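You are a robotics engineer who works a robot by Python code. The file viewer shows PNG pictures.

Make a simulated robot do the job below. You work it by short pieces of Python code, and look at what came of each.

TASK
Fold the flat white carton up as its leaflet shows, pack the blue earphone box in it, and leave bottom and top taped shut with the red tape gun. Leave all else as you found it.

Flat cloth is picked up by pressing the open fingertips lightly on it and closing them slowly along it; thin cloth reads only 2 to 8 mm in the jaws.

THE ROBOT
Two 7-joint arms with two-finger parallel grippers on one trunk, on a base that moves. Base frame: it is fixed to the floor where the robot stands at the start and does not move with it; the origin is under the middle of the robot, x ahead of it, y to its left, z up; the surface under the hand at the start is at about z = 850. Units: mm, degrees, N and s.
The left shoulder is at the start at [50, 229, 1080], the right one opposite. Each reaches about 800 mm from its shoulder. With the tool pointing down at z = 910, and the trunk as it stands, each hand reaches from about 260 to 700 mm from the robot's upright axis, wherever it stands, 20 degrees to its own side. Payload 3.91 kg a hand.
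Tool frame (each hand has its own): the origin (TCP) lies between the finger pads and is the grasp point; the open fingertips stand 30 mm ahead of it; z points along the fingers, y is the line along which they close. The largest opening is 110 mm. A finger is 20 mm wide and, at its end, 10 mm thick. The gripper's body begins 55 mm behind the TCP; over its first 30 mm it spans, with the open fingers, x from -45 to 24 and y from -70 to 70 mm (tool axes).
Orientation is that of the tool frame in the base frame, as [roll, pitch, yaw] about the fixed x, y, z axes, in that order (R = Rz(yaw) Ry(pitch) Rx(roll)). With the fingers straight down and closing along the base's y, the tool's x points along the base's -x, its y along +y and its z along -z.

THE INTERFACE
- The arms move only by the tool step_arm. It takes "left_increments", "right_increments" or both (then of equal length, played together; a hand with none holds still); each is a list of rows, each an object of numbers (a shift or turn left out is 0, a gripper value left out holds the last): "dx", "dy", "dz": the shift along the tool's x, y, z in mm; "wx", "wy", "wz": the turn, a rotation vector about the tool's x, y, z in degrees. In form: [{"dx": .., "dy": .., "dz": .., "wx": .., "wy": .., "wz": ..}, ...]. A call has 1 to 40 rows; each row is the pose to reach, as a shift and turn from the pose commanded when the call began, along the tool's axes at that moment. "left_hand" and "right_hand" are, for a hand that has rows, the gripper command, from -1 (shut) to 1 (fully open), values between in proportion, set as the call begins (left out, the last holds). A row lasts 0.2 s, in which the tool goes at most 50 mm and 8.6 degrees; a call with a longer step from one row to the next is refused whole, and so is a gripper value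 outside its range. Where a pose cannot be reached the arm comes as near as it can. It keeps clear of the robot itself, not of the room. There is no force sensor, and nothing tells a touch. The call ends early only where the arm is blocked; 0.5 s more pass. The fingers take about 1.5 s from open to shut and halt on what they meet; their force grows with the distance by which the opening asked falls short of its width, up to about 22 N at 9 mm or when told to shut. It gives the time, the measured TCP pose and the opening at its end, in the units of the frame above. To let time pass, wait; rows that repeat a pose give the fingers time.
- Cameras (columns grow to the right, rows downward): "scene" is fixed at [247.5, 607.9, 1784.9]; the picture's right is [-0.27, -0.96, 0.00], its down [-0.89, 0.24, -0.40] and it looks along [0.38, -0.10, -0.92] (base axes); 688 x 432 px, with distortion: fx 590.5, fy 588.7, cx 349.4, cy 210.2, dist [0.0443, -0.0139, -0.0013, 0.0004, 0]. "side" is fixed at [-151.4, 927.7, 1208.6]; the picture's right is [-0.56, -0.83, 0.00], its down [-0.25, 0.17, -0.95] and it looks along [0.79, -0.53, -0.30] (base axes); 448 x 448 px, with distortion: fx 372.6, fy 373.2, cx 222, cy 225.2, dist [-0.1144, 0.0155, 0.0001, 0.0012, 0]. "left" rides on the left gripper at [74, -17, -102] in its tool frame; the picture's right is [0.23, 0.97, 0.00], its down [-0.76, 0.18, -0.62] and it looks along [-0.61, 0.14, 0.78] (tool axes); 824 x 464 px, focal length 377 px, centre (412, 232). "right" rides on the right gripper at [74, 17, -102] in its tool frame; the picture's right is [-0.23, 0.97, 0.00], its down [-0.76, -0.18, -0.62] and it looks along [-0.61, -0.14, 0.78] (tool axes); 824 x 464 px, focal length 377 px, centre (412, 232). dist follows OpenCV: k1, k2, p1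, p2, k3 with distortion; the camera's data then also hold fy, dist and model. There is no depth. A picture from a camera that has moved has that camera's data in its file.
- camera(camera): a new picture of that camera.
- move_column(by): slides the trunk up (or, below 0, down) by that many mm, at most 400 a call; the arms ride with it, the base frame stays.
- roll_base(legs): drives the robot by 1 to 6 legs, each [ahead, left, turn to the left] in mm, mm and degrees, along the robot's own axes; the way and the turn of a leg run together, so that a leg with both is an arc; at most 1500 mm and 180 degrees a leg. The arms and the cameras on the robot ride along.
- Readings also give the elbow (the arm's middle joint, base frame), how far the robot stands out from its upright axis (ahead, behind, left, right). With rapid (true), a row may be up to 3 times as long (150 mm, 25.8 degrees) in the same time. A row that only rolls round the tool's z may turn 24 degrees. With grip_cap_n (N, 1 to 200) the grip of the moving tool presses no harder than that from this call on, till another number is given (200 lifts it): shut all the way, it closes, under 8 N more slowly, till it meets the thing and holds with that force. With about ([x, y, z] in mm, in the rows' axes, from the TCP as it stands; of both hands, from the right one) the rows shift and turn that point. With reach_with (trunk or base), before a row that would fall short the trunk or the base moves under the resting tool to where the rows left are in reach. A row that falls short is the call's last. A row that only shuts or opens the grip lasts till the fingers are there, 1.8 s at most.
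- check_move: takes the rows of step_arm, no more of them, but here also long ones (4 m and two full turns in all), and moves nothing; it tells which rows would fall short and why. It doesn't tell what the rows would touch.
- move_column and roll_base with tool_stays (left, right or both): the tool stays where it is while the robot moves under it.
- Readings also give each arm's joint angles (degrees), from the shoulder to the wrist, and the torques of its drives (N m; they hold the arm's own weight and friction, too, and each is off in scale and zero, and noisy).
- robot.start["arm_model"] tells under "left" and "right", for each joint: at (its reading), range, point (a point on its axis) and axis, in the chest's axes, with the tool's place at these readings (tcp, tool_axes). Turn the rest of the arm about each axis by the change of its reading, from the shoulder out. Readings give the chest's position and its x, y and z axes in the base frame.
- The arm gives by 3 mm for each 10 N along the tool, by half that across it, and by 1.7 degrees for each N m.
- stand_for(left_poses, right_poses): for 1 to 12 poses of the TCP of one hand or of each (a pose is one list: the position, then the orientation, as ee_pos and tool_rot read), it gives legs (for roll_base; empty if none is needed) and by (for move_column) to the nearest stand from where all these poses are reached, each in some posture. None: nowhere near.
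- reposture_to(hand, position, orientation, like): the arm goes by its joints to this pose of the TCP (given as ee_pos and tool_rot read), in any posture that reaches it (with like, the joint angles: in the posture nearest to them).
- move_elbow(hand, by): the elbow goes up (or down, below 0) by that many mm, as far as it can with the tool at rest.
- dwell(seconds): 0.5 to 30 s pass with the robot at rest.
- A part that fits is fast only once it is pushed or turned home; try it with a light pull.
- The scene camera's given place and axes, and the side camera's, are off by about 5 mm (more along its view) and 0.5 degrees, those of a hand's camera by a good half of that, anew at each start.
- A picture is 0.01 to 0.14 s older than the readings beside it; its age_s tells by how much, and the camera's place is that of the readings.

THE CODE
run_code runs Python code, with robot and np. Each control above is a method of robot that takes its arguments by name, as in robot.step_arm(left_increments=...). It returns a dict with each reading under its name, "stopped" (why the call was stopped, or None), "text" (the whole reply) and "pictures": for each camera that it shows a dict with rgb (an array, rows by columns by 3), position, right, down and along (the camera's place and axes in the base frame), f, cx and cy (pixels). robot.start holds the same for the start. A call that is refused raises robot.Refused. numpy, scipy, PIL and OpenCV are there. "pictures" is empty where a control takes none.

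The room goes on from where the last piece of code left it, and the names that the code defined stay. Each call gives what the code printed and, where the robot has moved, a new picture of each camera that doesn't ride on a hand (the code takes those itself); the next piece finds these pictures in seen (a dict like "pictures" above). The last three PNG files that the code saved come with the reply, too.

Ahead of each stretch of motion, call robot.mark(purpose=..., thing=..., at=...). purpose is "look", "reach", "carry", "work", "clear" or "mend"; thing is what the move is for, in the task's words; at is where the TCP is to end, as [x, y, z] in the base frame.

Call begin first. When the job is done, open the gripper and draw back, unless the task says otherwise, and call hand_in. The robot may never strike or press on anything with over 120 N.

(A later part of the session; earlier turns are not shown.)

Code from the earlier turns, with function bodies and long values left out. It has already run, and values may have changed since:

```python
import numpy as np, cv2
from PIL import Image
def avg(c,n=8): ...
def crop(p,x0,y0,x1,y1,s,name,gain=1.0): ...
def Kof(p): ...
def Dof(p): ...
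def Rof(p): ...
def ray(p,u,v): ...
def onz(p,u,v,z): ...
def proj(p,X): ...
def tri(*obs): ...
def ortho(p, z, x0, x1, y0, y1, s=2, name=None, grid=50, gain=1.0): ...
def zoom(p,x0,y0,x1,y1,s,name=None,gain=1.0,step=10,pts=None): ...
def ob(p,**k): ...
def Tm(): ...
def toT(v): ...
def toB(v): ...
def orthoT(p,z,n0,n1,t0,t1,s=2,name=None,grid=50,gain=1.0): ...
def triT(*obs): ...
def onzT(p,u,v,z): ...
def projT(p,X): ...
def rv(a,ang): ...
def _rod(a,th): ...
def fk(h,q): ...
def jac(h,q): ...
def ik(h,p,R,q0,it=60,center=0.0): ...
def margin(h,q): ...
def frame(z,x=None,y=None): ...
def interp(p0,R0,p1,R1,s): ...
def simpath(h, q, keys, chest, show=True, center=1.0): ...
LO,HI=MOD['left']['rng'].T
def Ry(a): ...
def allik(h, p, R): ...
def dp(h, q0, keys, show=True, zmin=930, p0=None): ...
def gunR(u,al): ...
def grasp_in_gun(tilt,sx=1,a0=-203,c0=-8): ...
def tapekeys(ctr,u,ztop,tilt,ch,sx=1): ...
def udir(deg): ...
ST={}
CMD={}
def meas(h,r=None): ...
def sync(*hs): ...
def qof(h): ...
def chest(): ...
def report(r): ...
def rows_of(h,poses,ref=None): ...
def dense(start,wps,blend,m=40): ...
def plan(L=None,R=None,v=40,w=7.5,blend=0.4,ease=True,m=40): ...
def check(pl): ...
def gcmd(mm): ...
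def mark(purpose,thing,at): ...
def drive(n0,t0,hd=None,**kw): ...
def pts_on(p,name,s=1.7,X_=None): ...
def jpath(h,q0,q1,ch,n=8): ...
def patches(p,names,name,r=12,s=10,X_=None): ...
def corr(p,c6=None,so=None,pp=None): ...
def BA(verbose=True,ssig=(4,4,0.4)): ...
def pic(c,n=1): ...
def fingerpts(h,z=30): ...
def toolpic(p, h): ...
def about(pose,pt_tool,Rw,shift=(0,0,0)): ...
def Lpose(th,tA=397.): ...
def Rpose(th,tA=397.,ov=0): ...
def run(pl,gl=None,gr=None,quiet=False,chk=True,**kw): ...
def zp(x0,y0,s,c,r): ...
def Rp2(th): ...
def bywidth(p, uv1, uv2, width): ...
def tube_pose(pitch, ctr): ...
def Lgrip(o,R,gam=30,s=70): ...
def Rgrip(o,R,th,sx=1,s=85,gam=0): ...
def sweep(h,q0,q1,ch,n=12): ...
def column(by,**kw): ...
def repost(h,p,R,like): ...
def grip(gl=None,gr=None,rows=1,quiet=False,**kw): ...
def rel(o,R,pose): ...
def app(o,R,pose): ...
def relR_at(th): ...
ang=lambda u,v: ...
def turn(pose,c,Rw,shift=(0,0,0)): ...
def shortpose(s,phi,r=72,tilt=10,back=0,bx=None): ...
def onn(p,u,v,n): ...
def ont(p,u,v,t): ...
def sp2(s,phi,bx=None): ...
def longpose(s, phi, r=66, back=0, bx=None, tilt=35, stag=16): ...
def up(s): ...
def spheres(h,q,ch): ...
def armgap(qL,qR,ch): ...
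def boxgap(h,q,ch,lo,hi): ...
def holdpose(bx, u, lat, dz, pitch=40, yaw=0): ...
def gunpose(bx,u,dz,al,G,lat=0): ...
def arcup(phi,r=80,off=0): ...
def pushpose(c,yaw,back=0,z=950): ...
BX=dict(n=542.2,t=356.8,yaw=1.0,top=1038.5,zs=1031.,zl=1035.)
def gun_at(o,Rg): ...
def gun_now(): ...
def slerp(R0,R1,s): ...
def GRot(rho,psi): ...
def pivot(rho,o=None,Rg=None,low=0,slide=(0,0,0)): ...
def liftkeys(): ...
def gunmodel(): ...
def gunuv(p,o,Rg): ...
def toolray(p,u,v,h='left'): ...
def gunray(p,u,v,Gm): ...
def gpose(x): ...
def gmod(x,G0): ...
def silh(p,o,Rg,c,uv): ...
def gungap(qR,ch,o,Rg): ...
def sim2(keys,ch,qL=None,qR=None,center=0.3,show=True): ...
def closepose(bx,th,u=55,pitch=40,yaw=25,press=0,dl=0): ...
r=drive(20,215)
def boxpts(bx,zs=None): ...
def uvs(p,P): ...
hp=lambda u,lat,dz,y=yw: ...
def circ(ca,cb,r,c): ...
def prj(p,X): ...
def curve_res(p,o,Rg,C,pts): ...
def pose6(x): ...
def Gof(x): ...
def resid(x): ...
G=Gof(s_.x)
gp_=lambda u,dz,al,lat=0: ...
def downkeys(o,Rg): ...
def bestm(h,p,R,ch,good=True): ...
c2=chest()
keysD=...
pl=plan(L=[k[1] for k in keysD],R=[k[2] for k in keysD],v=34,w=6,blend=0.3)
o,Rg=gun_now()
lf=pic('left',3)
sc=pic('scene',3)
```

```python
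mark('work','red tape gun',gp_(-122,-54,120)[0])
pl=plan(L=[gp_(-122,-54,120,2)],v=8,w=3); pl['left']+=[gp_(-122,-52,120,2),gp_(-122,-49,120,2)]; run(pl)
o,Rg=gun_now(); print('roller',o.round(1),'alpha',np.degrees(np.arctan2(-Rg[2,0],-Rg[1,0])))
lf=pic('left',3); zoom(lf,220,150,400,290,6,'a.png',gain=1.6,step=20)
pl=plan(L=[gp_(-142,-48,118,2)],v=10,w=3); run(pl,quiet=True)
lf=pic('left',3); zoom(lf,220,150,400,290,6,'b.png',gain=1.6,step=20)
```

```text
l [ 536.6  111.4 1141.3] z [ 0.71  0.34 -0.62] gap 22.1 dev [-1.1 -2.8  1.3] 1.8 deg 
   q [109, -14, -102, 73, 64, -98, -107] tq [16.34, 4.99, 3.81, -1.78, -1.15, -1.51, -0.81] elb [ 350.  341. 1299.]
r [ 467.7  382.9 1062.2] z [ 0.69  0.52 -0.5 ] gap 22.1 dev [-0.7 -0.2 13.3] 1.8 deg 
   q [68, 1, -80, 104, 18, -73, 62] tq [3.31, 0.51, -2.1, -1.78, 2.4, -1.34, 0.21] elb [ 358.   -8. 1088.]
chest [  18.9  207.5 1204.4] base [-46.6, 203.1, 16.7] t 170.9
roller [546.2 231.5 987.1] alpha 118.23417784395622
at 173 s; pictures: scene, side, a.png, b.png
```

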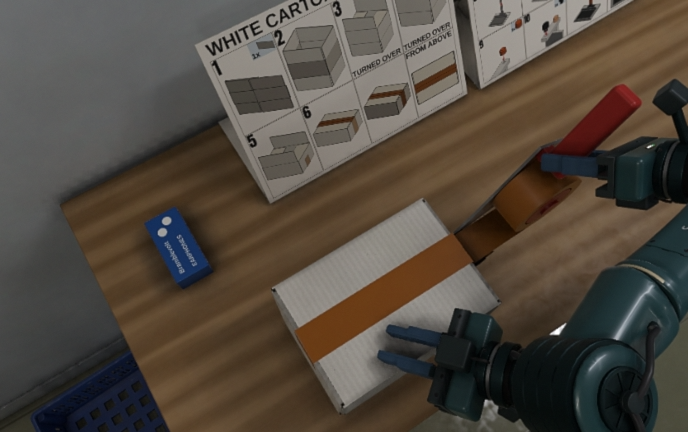

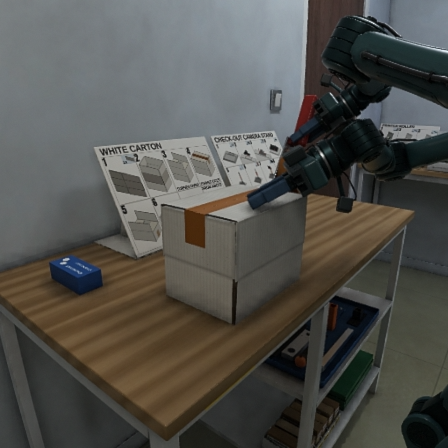

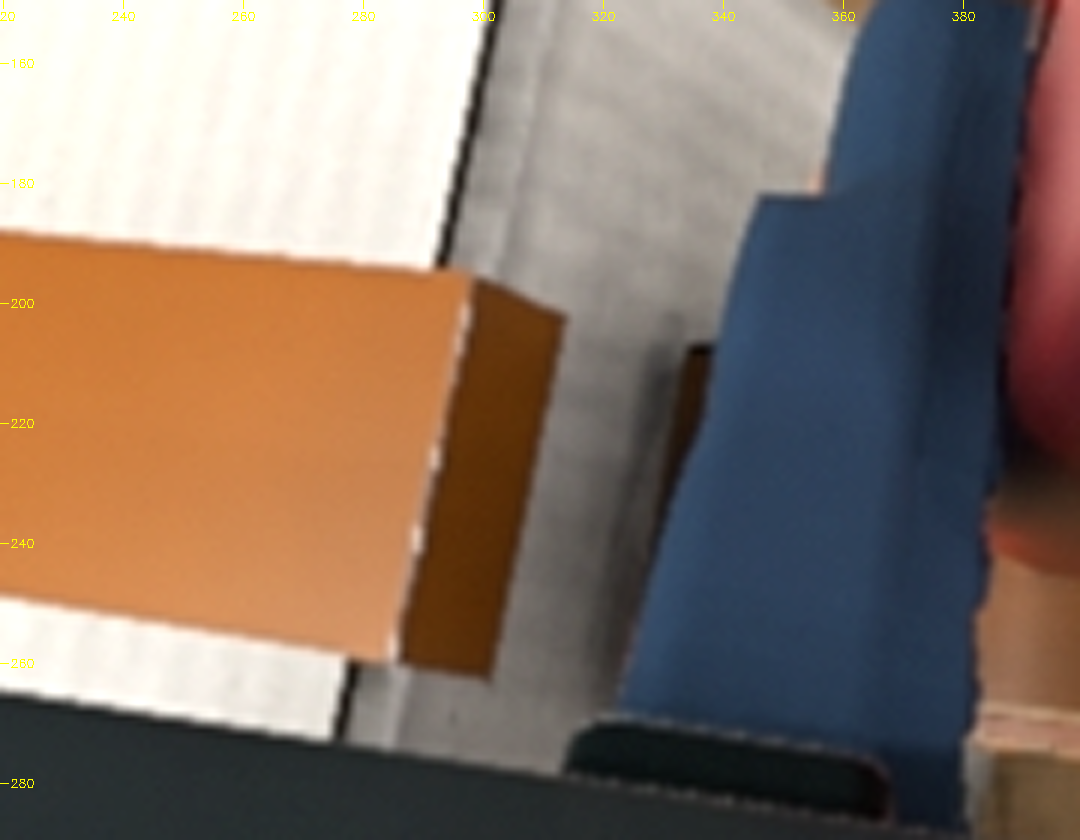

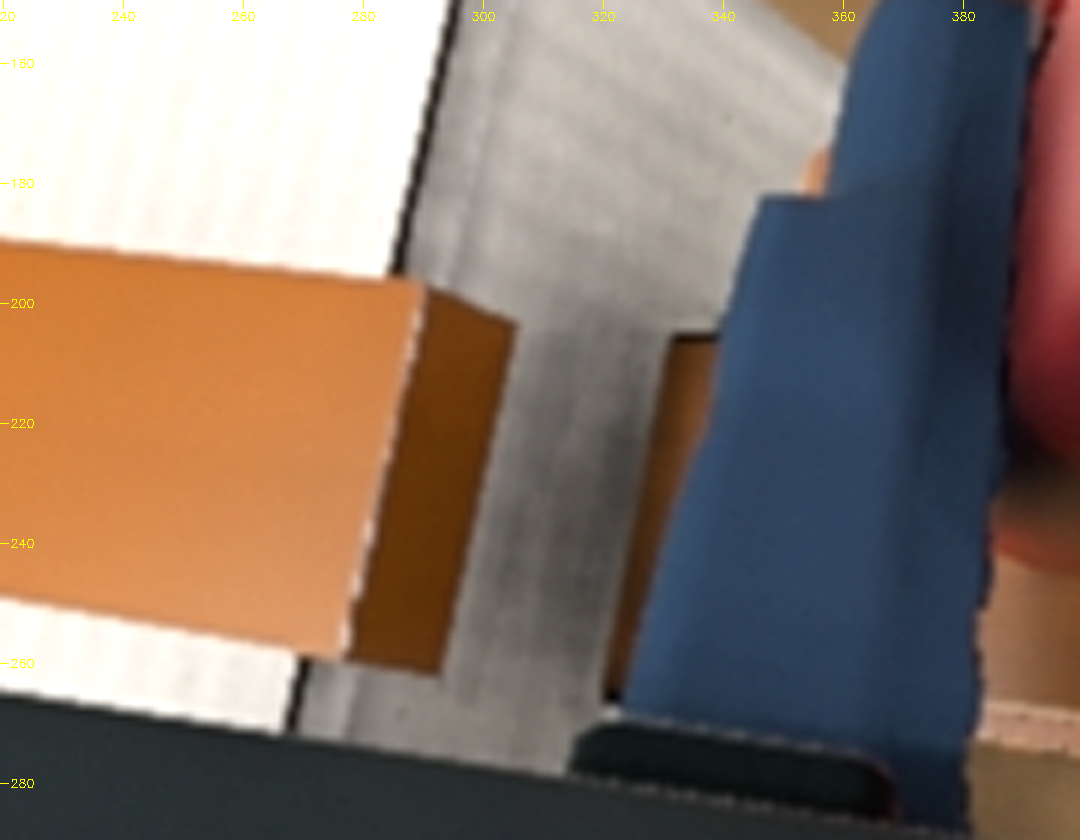

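```python
print('anchor would be at',uvs(lf,[(520,239.3,985),(568,239.3,985)]).round(1))
def bestm(h,p,R,ch):
    Q,E=allik(h,np.array(p)-ch,R)
    if len(Q):
        ok=(Q[:,5]<0)&(Q[:,1]<100)&(Q[:,4]>-20)&(Q[:,2]<60); Q=Q[ok];E=E[ok]
    if not len(Q): return (-99,None,None)
    m=np.minimum(Q-LO,HI-Q).min(1); i=m.argmax(); return round(m[i]),Q[i].round().astype(int).tolist(),(E[i]+ch).round().astype(int).tolist()
out=[]
for n0 in (-20,20,60):
  for t0 in (60,90,120,150):
    for cz in (1080,1140,1205,1270):
        ch_=np.array([n0,t0,cz],float)
        a=bestm('left',*gp_(-125,-50,140),ch_); b=bestm('left',*gp_(127,-52,41),ch_); c=bestm('right',*hp(35,-58,0),ch_); d=bestm('right',*holdpose(BX,50,-3,0,32,45),ch_)
        out.append((min(a[0],b[0],c[0]),n0,t0,cz,a,b,c[0],d[0]))
out.sort(key=lambda x:-x[0])
for o_ in out[:14]: print(o_)
```

```text
anchor would be at [[316.1 264.2]
 [327.3 210. ]]
(8, -20, 120, 1080, (8, [112, -15, -101, 62, 57, -107, -135], [304, 248, 1187]), (13, [65, 59, -8, 67, 91, -88, -159], [185, 613, 1028]), 9, 7)
(8, -20, 120, 1140, (8, [106, -15, -105, 65, 54, -106, -129], [313, 248, 1217]), (9, [50, 57, 2, 72, 90, -85, -163], [171, 609, 1046]), 9, 7)
(8, -20, 120, 1270, (8, [83, -15, -101, 62, 32, -107, -126], [321, 247, 1232]), (8, [101, 80, -112, 73, 156, -44, 162], [101, 651, 1276]), 9, 6)
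(8, 20, 120, 1080, (8, [120, -15, -107, 72, 69, -107, -126], [327, 251, 1224]), (17, [54, 58, 7, 76, 89, -94, -155], [212, 614, 1003]), 9, 9)
(7, 20, 120, 1140, (7, [114, -16, -111, 75, 67, -106, -119], [340, 247, 1254]), (13, [39, 58, 14, 81, 91, -88, -159], [184, 616, 1028]), 9, 9)
(7, 20, 120, 1205, (7, [104, -16, -111, 75, 58, -107, -115], [356, 246, 1267]), (7, [26, 55, 20, 83, 91, -83, -165], [164, 606, 1058]), 9, 9)
(7, 20, 120, 1270, (7, [92, -16, -112, 72, 48, -108, -114], [362, 244, 1275]), (9, [-39, 93, 28, 82, 155, -43, 162], [100, 658, 1279]), 9, 9)
(7, 60, 120, 1080, (7, [126, -15, -108, 80, 77, -108, -119], [352, 251, 1249]), (20, [43, 63, 16, 84, 95, -94, -152], [216, 628, 995]), 8, 10)
(7, 60, 120, 1140, (7, [120, -16, -112, 83, 74, -107, -112], [367, 243, 1278]), (16, [31, 56, 27, 88, 90, -94, -156], [210, 611, 1006]), 8, 10)
(6, 60, 120, 1205, (6, [108, -17, -113, 83, 66, -109, -108], [389, 241, 1289]), (9, [19, 51, 32, 90, 89, -89, -163], [186, 598, 1035]), 8, 10)
(5, 60, 120, 1270, (5, [96, -17, -114, 80, 56, -110, -106], [400, 239, 1294]), (9, [59, 96, -71, 90, 155, -42, 162], [101, 659, 1283]), 8, 10)
(4, -20, 120, 1205, (8, [96, -15, -105, 65, 46, -106, -125], [322, 248, 1233]), (4, [37, 54, 9, 74, 90, -81, -168], [154, 602, 1075]), 9, 7)
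(3, -20, 90, 1080, (12, [118, -11, -108, 70, 65, -103, -130], [299, 243, 1215]), (7, [70, 60, -11, 59, 92, -90, -165], [187, 585, 1043]), 3, -99)
(3, -20, 90, 1140, (12, [112, -11, -111, 73, 62, -102, -124], [312, 241, 1246]), (4, [54, 58, 0, 64, 91, -87, -168], [175, 582, 1060]), 3, 0)
at 173 s; pictures: none, as the robot has not moved
```

```python
for t0_,pit_,yw_,uh in ((110,22,36,35),(110,22,45,20),(100,22,45,10),(90,20,45,0)):
    c3=np.array([20,t0_,1205.]); sh=c3-chest(); print(t0_,pit_,yw_,uh)
    H=lambda u,lat,dz: holdpose(BX,u,lat,dz,pit_,yw_)
    l0=(CMD['left'][0]+sh,CMD['left'][1]); r0=H(35,-58,15); r0=(r0[0]+sh,r0[1])
    keys=[('0',l0,r0),('d',gp_(-145,-50,140),H(uh,-58,-14)),('st',gp_(-124,-50,141),None),('up',gp_(-124,-8,139),None),('e',gp_(-112,8,118),None),('m',gp_(-70,7.5,95),None)]
    sim2(keys,c3,center=1.0)
```

```text
110 22 36 35
0       L [ 111  -17 -103   69   67  -97 -108] m6 e0 R [ 66   3 -81 107   8 -71  66] m26 e0 arm (50, (3, 9)) gun (109, (2, 5)) Relb [ 355 -115 1082]
d       L [ 106  -19 -114   72   62 -105 -115] m4 e0 R [ 64 -14 -84  85   3 -66  68] m9 e0 arm (4, (9, 3)) gun (108, (0, 11)) Relb [ 336  -23 1076]
st      L [ 107  -16 -115   77   62 -105 -113] m7 e0 R [ 64 -14 -84  85   3 -66  68] m9 e0 arm (-4, (9, 3)) gun (98, (0, 11)) Relb [ 336  -23 1076]
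up      L [ 114  -14 -113   79   68 -103 -115] m9 e0 R [ 64 -14 -84  85   3 -66  68] m9 e0 arm (40, (9, 3)) gun (78, (0, 11)) Relb [ 336  -23 1076]
e       L [ 125    6 -107   94   75  -93 -107] m15 e0 R [ 64 -14 -84  85   3 -66  68] m9 e0 arm (73, (9, 3)) gun (67, (0, 11)) Relb [ 336  -23 1076]
m       L [ 122   37  -97  110   73  -84 -107] m25 e0 R [ 64 -14 -84  85   3 -66  68] m9 e0 arm (125, (14, 7)) gun (52, (3, 11)) Relb [ 336  -23 1076]
110 22 45 20
0       L [ 111  -17 -103   69   67  -97 -108] m6 e0 R [ 66   8 -80 108  15 -60  59] m31 e0 arm (52, (5, 9)) gun (104, (2, 6)) Relb [ 355 -141 1084]
d       L [ 106  -19 -114   72   62 -104 -115] m4 e0 R [ 63  -7 -82  90   8 -57  60] m16 e0 arm (-1, (9, 3)) gun (88, (0, 11)) Relb [ 344  -61 1071]
st      L [ 107  -16 -115   77   62 -105 -113] m7 e0 R [ 63  -7 -82  90   8 -57  60] m16 e0 arm (-2, (9, 3)) gun (79, (0, 11)) Relb [ 344  -61 1071]
up      L [ 114  -14 -113   79   68 -103 -115] m9 e0 R [ 63  -7 -82  90   8 -57  60] m16 e0 arm (45, (9, 3)) gun (55, (0, 11)) Relb [ 344  -61 1070]
e       L [ 125    6 -107   94   75  -93 -107] m15 e0 R [ 63  -7 -82  90   8 -57  60] m16 e0 arm (78, (14, 6)) gun (44, (0, 11)) Relb [ 344  -60 1070]
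m       L [ 122   37  -97  110   73  -84 -107] m25 e0 R [ 63  -7 -82  90   8 -57  60] m16 e0 arm (108, (14, 9)) gun (31, (3, 11)) Relb [ 344  -60 1070]
100 22 45 10
0       L [ 111  -17 -103   69   67  -97 -108] m6 e0 R [ 66   8 -80 108  15 -60  59] m31 e0 arm (52, (5, 9)) gun (104, (2, 6)) Relb [ 355 -151 1084]
d       L [ 107  -17 -115   75   63 -104 -114] m6 e0 R [ 63  -7 -82  90   8 -57  60] m16 e0 arm (0, (9, 3)) gun (83, (0, 11)) Relb [ 344  -71 1071]
st      L [ 108  -15 -116   79   63 -104 -112] m8 e0 R [ 63  -7 -82  90   8 -57  60] m16 e0 arm (0, (9, 3)) gun (75, (0, 11)) Relb [ 344  -71 1071]
up      L [ 115  -12 -114   81   68 -103 -114] m11 e0 R [ 63  -7 -82  90   8 -57  60] m16 e0 arm (47, (9, 3)) gun (51, (0, 11)) Relb [ 344  -71 1070]
e       L [ 125    8 -107   96   74  -92 -107] m16 e0 R [ 63  -7 -82  90   8 -57  60] m16 e0 arm (77, (14, 6)) gun (41, (0, 11)) Relb [ 344  -70 1070]
m       L [ 122   39  -96  111   73  -84 -109] m26 e0 R [ 63  -7 -82  90   8 -57  60] m16 e0 arm (106, (14, 9)) gun (29, (3, 11)) Relb [ 344  -70 1070]
90 20 45 0
0       L [ 111  -17 -103   69   67  -97 -108] m6 e0 R [ 65   8 -80 108  12 -59  60] m31 e0 arm (59, (5, 9)) gun (104, (2, 6)) Relb [ 353 -163 1078]
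d       L [ 108  -16 -116   77   64 -104 -113] m7 e0 R [ 62  -7 -82  91   5 -56  61] m16 e0 arm (10, (9, 3)) gun (77, (0, 11)) Relb [ 341  -83 1063]
st      L [ 109  -13 -117   81   64 -103 -111] m10 e0 R [ 62  -7 -82  91   5 -56  61] m16 e0 arm (12, (9, 3)) gun (71, (0, 11)) Relb [ 340  -83 1063]
up      L [ 116  -11 -115   83   69 -102 -113] m12 e0 R [ 62  -7 -82  91   5 -56  61] m16 e0 arm (58, (9, 3)) gun (47, (0, 11)) Relb [ 340  -83 1062]
e       L [ 125    9 -108   98   74  -92 -107] m17 e0 R [ 61  -7 -82  91   5 -56  60] m16 e0 arm (84, (14, 6)) gun (39, (0, 11)) Relb [ 340  -82 1061]
m       L [ 121   40  -96  111   73  -84 -110] m26 e0 R [ 61  -7 -82  91   5 -56  60] m16 e0 arm (111, (14, 9)) gun (29, (3, 11)) Relb [ 339  -82 1061]
at 173 s; pictures: none, as the robot has not moved
```

```python
H=lambda u,lat,dz: holdpose(BX,u,lat,dz,21,45)
mark('mend','white carton',H(20,-58,0)[0])
pl=plan(L=[gp_(-146,-42,118,2)],R=[hp(36,-58,10),H(60,-58,24)],v=16,w=5); run(pl,quiet=True)
r=drive(20,104); sync(); report(r)
keys=[('d',gp_(-144,-42,140,2),H(20,-58,-14)),('st',gp_(-124,-42,141,2),None)]
sim2(keys,chest(),center=1.0)
pl=plan(L=[keys[0][1],keys[0][1],keys[1][1]],R=[H(20,-58,18),keys[0][2],keys[0][2]],v=30,w=6); check(pl)
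sc=pic('scene',3); print(onzT(sc,295,330,1038.5)); zoom(sc,260,140,688,432,2.5,'b.png',gain=1.3,pts=uvs(sc,boxpts(BX)),step=20)
```

```text
Traceback (most recent call last):
  File "code136", line 3, in <module>
    pl=plan(L=[gp_(-146,-42,118,2)],R=[hp(36,-58,10),H(60,-58,24)],v=16,w=5); run(pl,quiet=True)
  File "code12", line 41, in plan
    dt=c if dt is None else np.maximum(dt,c)
                            ~~~~~~~~~~^^^^^^
ValueError: operands could not be broadcast together with shapes (40,) (80,)
at 173 s; pictures: none, as the robot has not moved
```

```python
pl=plan(R=[hp(36,-58,10),H(60,-58,24)],v=16,w=5); run(pl,quiet=True)
r=drive(20,104); sync(); report(r)
keys=[('d',gp_(-144,-42,140,2),H(20,-58,-14)),('st',gp_(-124,-42,141,2),None)]
sim2(keys,chest(),center=1.0)
pl=plan(L=[keys[0][1],keys[0][1],keys[1][1]],R=[H(20,-58,18),keys[0][2],keys[0][2]],v=30,w=6); check(pl)
sc=pic('scene',3); print(onzT(sc,295,330,1038.5)); zoom(sc,260,140,688,432,2.5,'b.png',gain=1.3,pts=uvs(sc,boxpts(BX)),step=20)
```

```text
l [ 545.2    1.3 1145.3] z [ 0.71  0.35 -0.62] gap 22.1 dev [0. 0. 0.] 0.0 deg 
   q [109, -17, -101, 69, 64, -99, -108] tq [15.66, 3.41, 4.82, -1.87, -1.09, -0.29, -0.1] elb [ 349.  227. 1299.]
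r [ 470.   301.8 1083. ] z [ 0.65  0.67 -0.36] gap 22.1 dev [0. 0. 0.] 0.0 deg 
   q [67, 3, -80, 104, 14, -61, 60] tq [11.35, -3.11, 6.6, 1.58, -0.82, 0.56, 0.19] elb [ 364. -120. 1087.]
chest [  27.4  103.2 1205.3] base [-5.3, 107.0, 17.5] t 176.2
d       L [ 109  -18 -115   75   65 -104 -113] m5 e0 R [ 63  -8 -83  90   6 -57  62] m15 e0 arm (6, (9, 3)) gun (83, (0, 11)) Relb [ 350  -62 1070]
st      L [ 109  -15 -116   80   65 -104 -112] m8 e0 R [ 63  -8 -83  90   6 -57  62] m15 e0 arm (5, (9, 3)) gun (74, (0, 11)) Relb [ 349  -62 1068]
check (7 rows): every row is in reach
[ 563.9  483.3 1038.5]
at 176 s; pictures: scene, side, b.png
```

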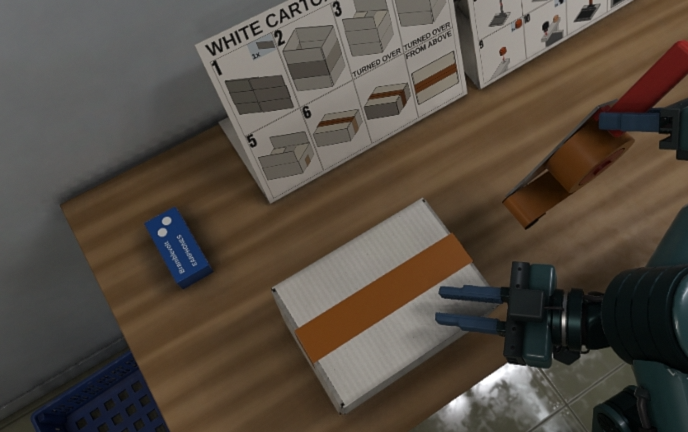

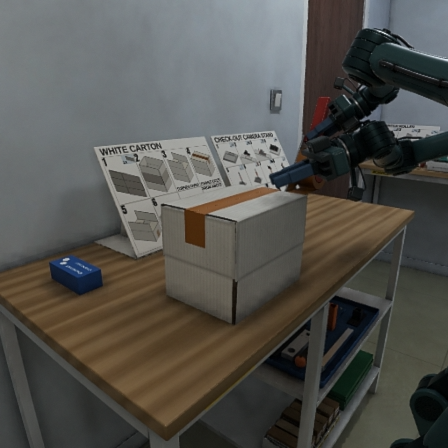

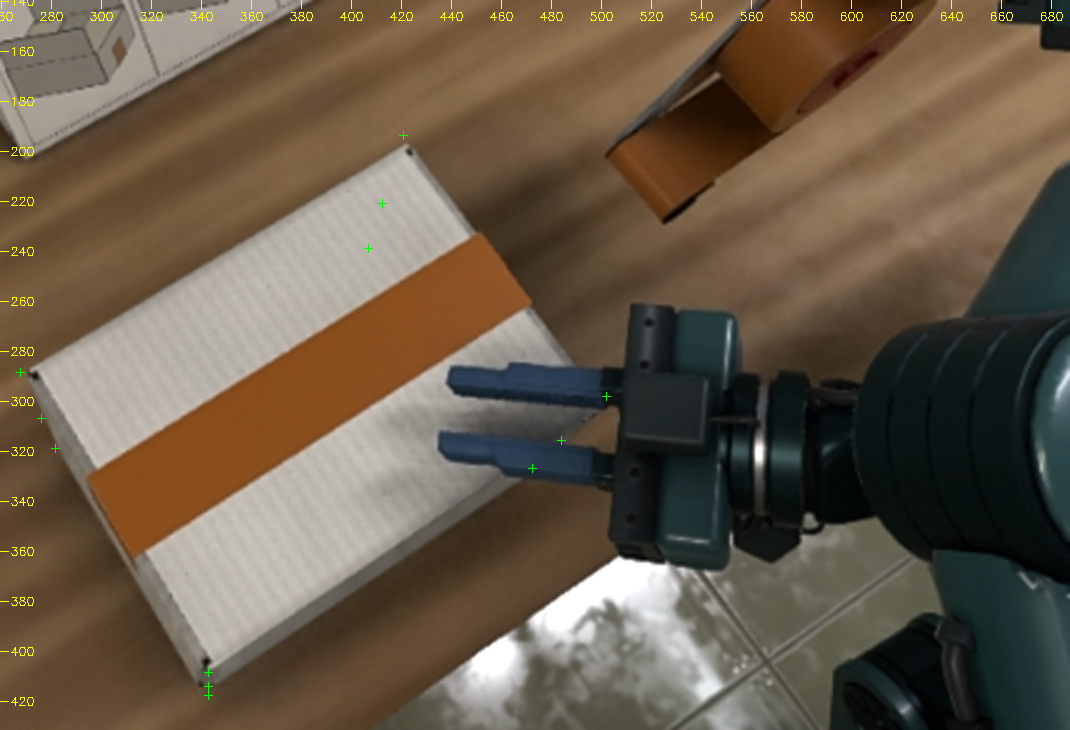

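```python
r=robot.move_elbow(hand='right',by=-42); ST['r']=r; print(toT(r['right_elbow']).round(0))
keys=[('d0',gp_(-175,-42,133,2),H(10,-58,16)),('d',gp_(-144,-42,140,2),H(20,-58,-14))]
sim2(keys,chest(),center=0.3)
pl=plan(L=[k[1] for k in keys],R=[k[2] for k in keys],v=24,w=5)
mark('reach','white carton',keys[-1][2][0]); run(pl)
print(armgap(qof('left'),qof('right'),chest()))
o,Rg=gun_now(); print('roller',o.round(1),'alpha',np.degrees(np.arctan2(-Rg[2,0],-Rg[1,0])))
lf=pic('left',3); zoom(lf,200,100,420,290,5,'a.png',gain=1.5,step=20,pts=gunuv(lf,o,Rg))
sc=pic('scene',3); zoom(sc,260,60,688,432,2.5,'b.png',gain=1.3,step=20)
```

```text
[ 349. -108. 1054.]
d0      L [ 109  -17 -109   74   65 -103 -112] m6 e0 R [ 60  -8 -76  94   8 -61  53] m15 e0 arm (35, (3, 9)) gun (111, (2, 5)) Relb [ 343  -63 1058]
d       L [ 108  -17 -114   75   64 -105 -114] m6 e0 R [ 58  -9 -79  90   4 -57  56] m14 e0 arm (32, (9, 3)) gun (83, (0, 11)) Relb [ 336  -58 1047]
l [ 538.6   46.2 1095.3] z [ 0.71  0.54 -0.45] gap 22.1 dev [-0.  -2.2  0. ] 0.1 deg 
   q [106, -18, -113, 74, 62, -105, -115] tq [15.37, 2.42, 4.16, -1.71, -1.22, -0.64, -0.06] elb [ 355.  224. 1282.]
r [ 465.8  361.5 1057.2] z [ 0.65  0.68 -0.33] gap 22.1 dev [-1.9 -1.2 12.6] 1.8 deg 
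   q [56, -9, -76, 92, 3, -57, 53] tq [2.14, 0.03, -2.03, -2.67, 1.95, -1.55, 0.27] elb [ 332.  -57. 1041.]
chest [  25.   101.9 1206.6] base [-5.2, 106.7, 17.5] t 178.6
(38, (np.int64(9), np.int64(3)))
roller [547.1 214.7 996.2] alpha 139.88330562480144
at 179 s; pictures: scene, side, a.png, b.png
```

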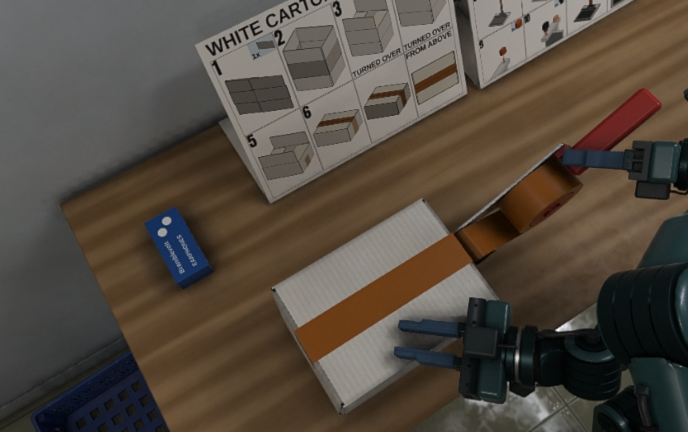

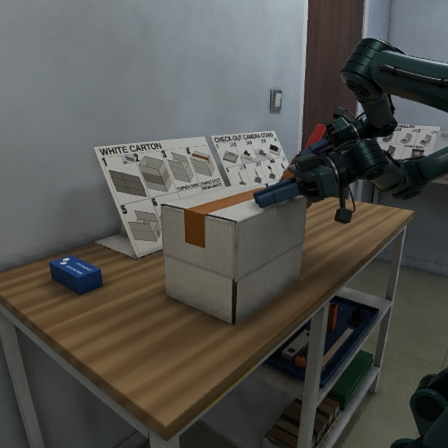

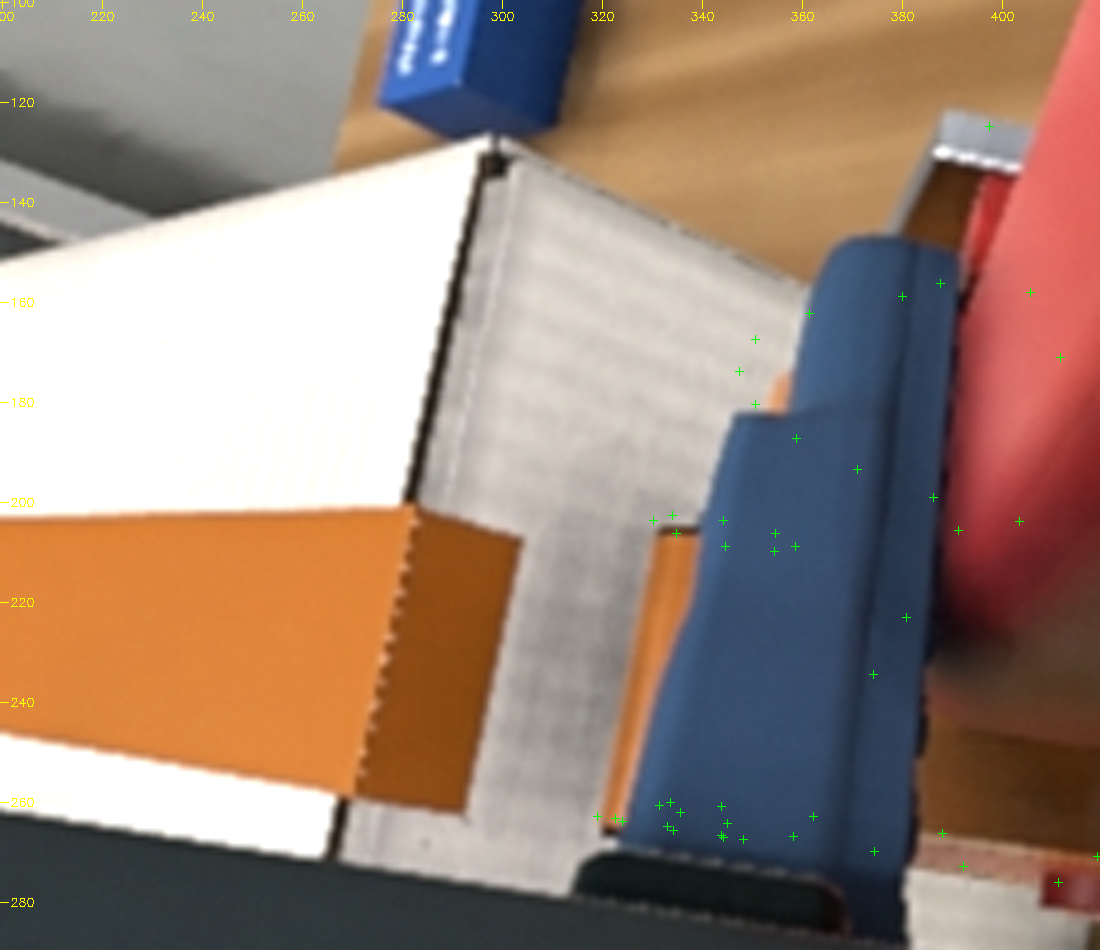

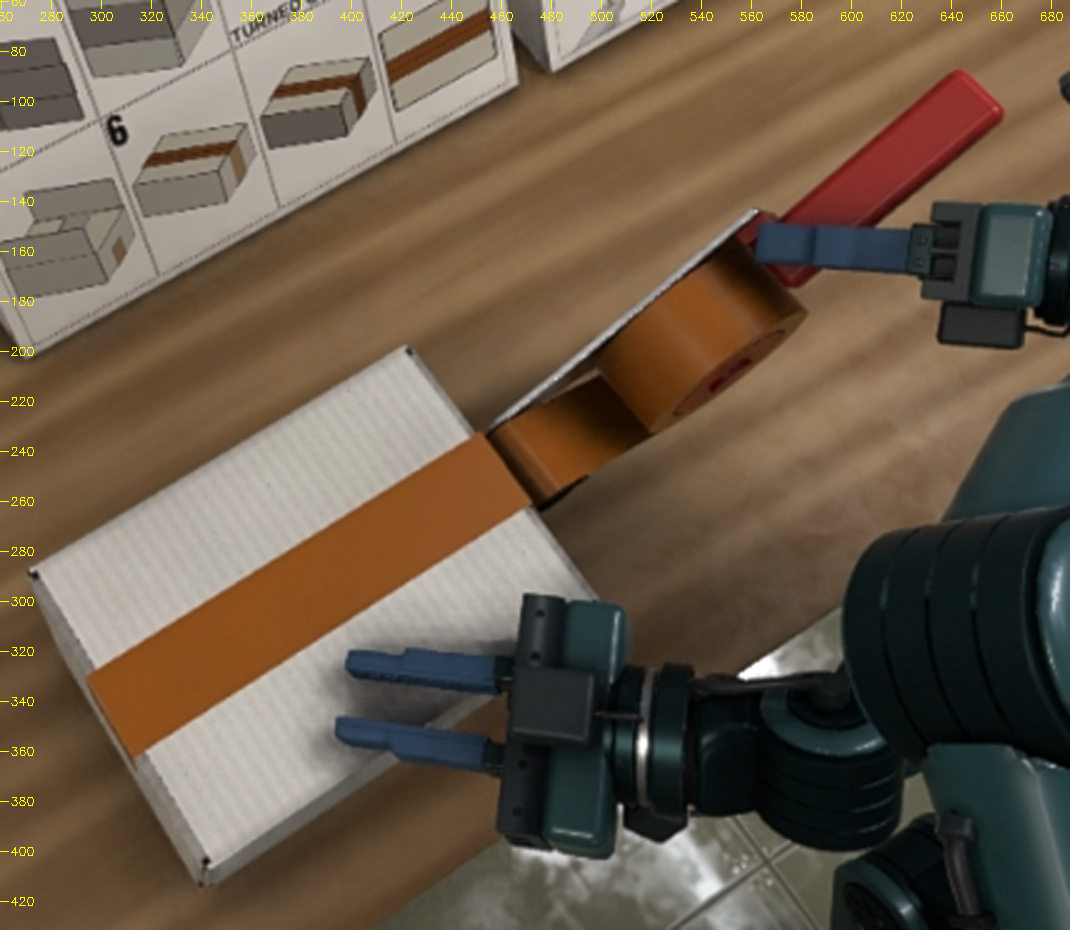

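```python
mark('work','red tape gun',gp_(-125,-42,141)[0])
pl=plan(L=[gp_(-125,-44,141,2)],v=8,w=3); pl['left']+=[gp_(-125,-41,141,2),gp_(-125,-37,141,2)]; run(pl)
o,Rg=gun_now(); print('roller',o.round(1),'alpha',np.degrees(np.arctan2(-Rg[2,0],-Rg[1,0])))
lf=pic('left',3); zoom(lf,220,150,400,290,6,'a.png',gain=1.5,step=20)
pl=plan(L=[gp_(-146,-46,140,2)],v=10,w=3); run(pl,quiet=True)
lf=pic('left',3); zoom(lf,220,150,400,290,6,'b.png',gain=1.5,step=20,pts=uvs(lf,[(520,239.3,996),(568,239.3,996)]))
sc=pic('scene',3); zoom(sc,430,200,530,290,10,'c.png',gain=1.6,step=20)
```

```text
l [ 536.5   60.6 1096.3] z [ 0.71  0.54 -0.45] gap 22.2 dev [-1.9 -5.  -1. ] 1.2 deg 
   q [107, -15, -113, 79, 62, -106, -114] tq [16.71, 5.2, 3.18, -1.62, -0.92, -1.6, -0.67] elb [ 359.  239. 1286.]
r [ 465.6  361.3 1057.2] z [ 0.65  0.68 -0.33] gap 22.1 dev [-2.1 -1.4 12.6] 1.8 deg 
   q [56, -9, -76, 92, 3, -57, 53] tq [2.97, 0.04, -1.38, -2.21, 1.96, -1.7, 0.17] elb [ 332.  -57. 1041.]
chest [  25.   101.3 1206.4] base [-5.2, 106.7, 17.5] t 180.2
roller [545.7 229.2 997.3] alpha 139.93796879308303
at 182 s; pictures: scene, side, a.png, b.png, c.png
```

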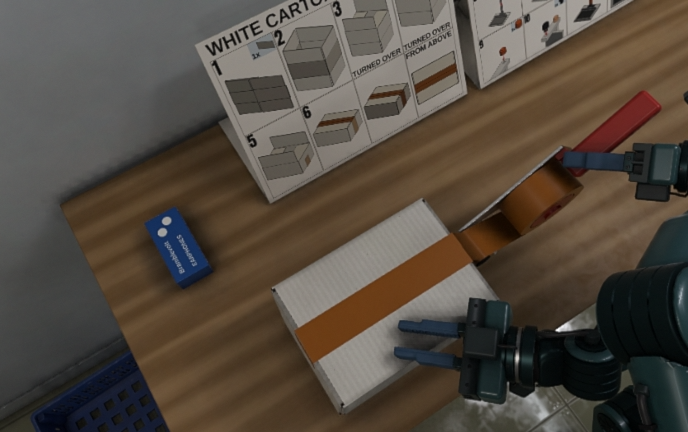

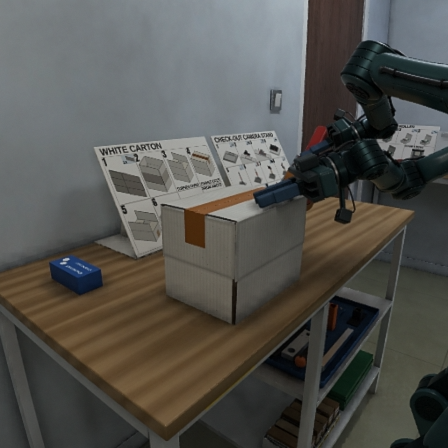

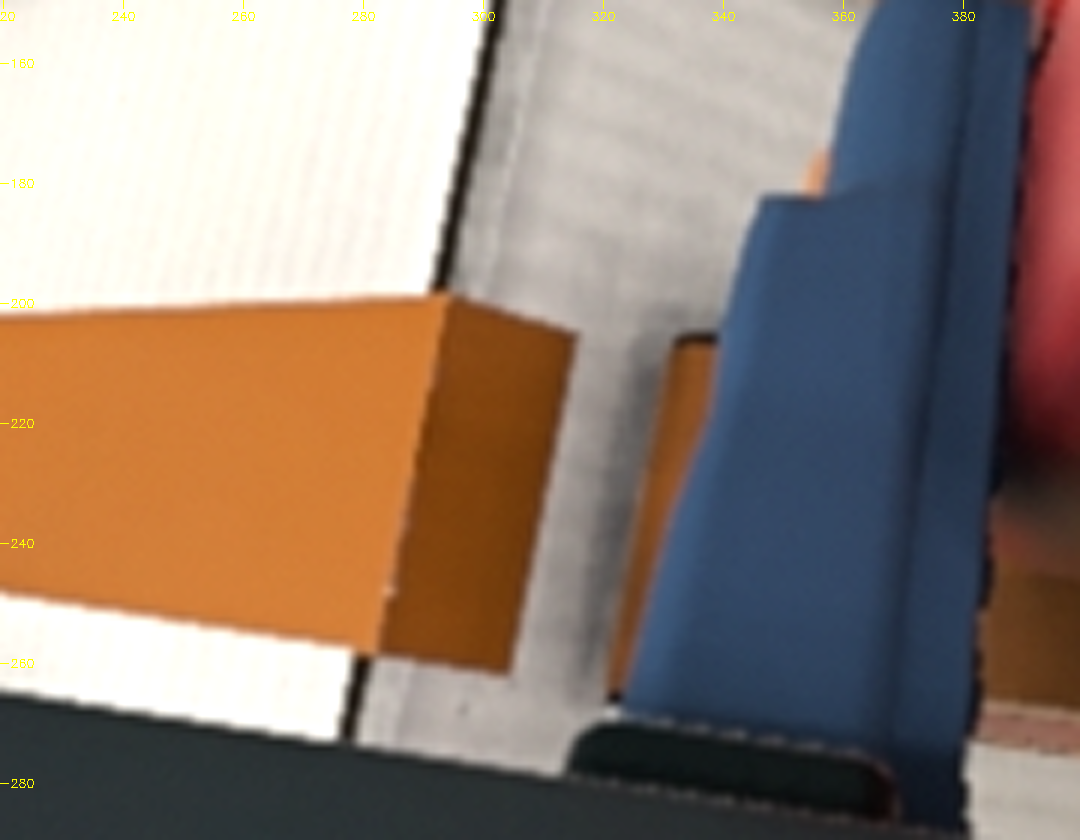

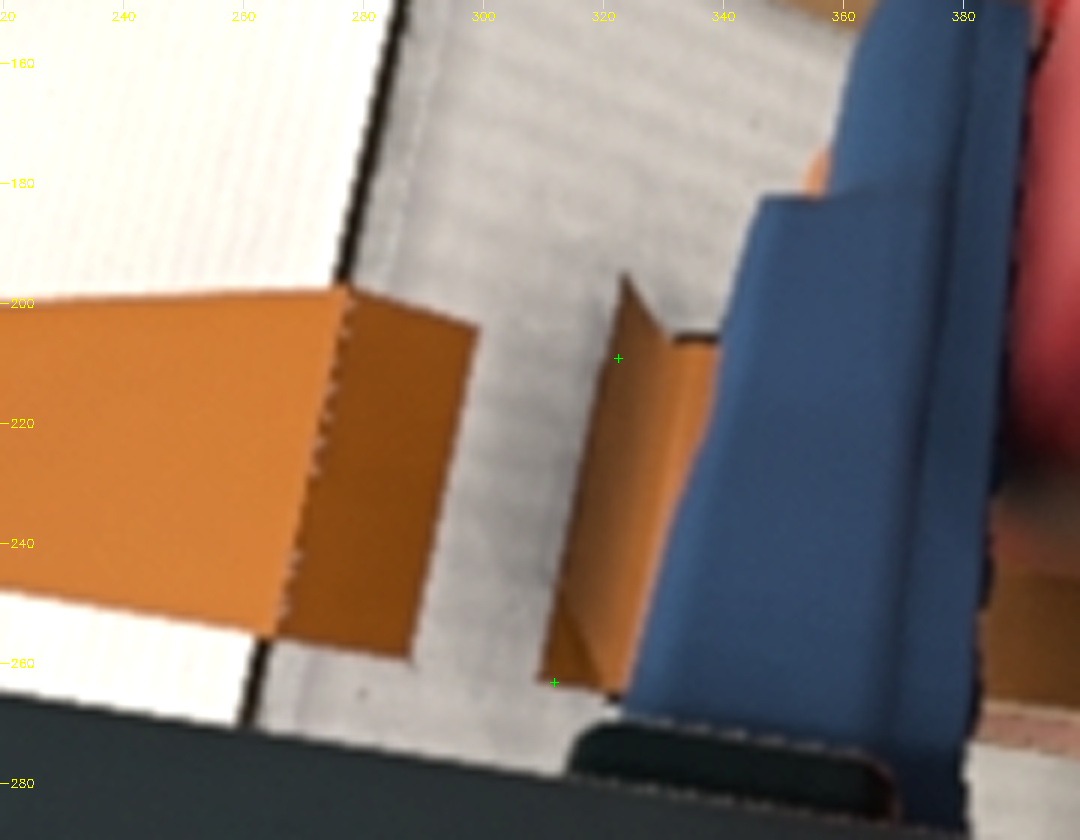

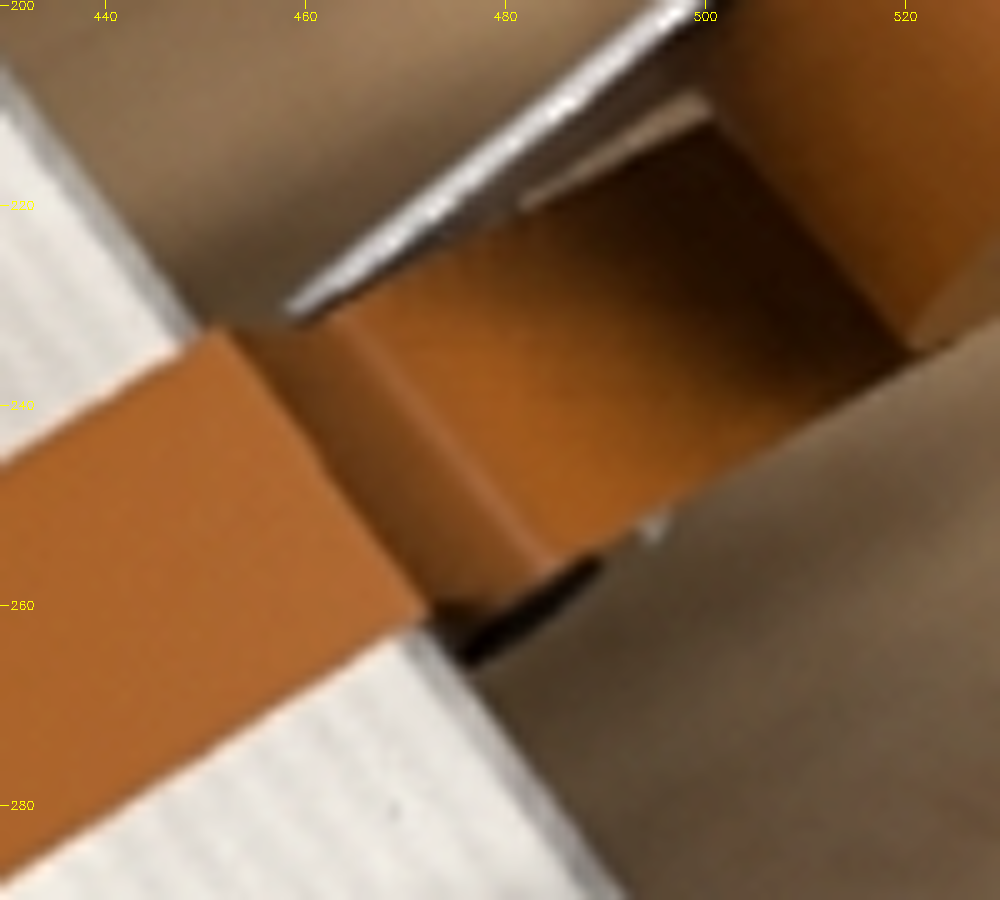

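```python
wp=[gp_(-125,-42,141,1),gp_(-125,-24,141,1),gp_(-125,-5,141,1),gp_(-126,1.5,138,1),gp_(-124.5,3.5,134,1),gp_(-121,6,128,1),gp_(-115,6,120,1),gp_(-95,7,105,1),gp_(-60,7.5,91,1)]
pl=plan(L=wp,v=9,w=4,blend=0.3); print(len(pl['left']))
mark('work','red tape gun',wp[-1][0]); run(pl)
o,Rg=gun_now(); print('roller',o.round(1),'alpha',np.degrees(np.arctan2(-Rg[2,0],-Rg[1,0])))
lf=pic('left',3); zoom(lf,140,80,460,290,4,'a.png',gain=1.2,step=20,pts=gunuv(lf,o,Rg))
sc=pic('scene',3); zoom(sc,255,150,535,425,3.8,'b.png',gain=1.4,step=20)
rt=pic('right',2); Image.fromarray(np.clip(rt['rgb']*1.5,0,255).astype(np.uint8)).save('c.png')
```

```text
34
l [ 532.9  263.  1240.2] z [ 0.72  0.02 -0.7 ] gap 22.2 dev [-1.7 -1.8  2.2] 0.5 deg 
   q [117, 44, -90, 113, 72, -84, -110] tq [9.99, -0.91, 4.69, -1.12, -0.31, 0.11, 0.29] elb [ 283.  534. 1314.]
r [ 463.7  362.4 1056.9] z [ 0.65  0.68 -0.33] gap 22.1 dev [-4.  -0.3 12.3] 1.7 deg 
   q [56, -9, -76, 92, 3, -57, 53] tq [2.87, -0.4, -1.51, -2.92, 1.75, -1.61, 0.21] elb [ 332.  -57. 1041.]
chest [  24.4  101.8 1206.9] base [-5.2, 106.7, 17.5] t 189.0
roller [ 543.9  300.4 1048.4] alpha 91.36779015274121
at 189 s; pictures: scene, side, a.png, b.png, c.png
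```

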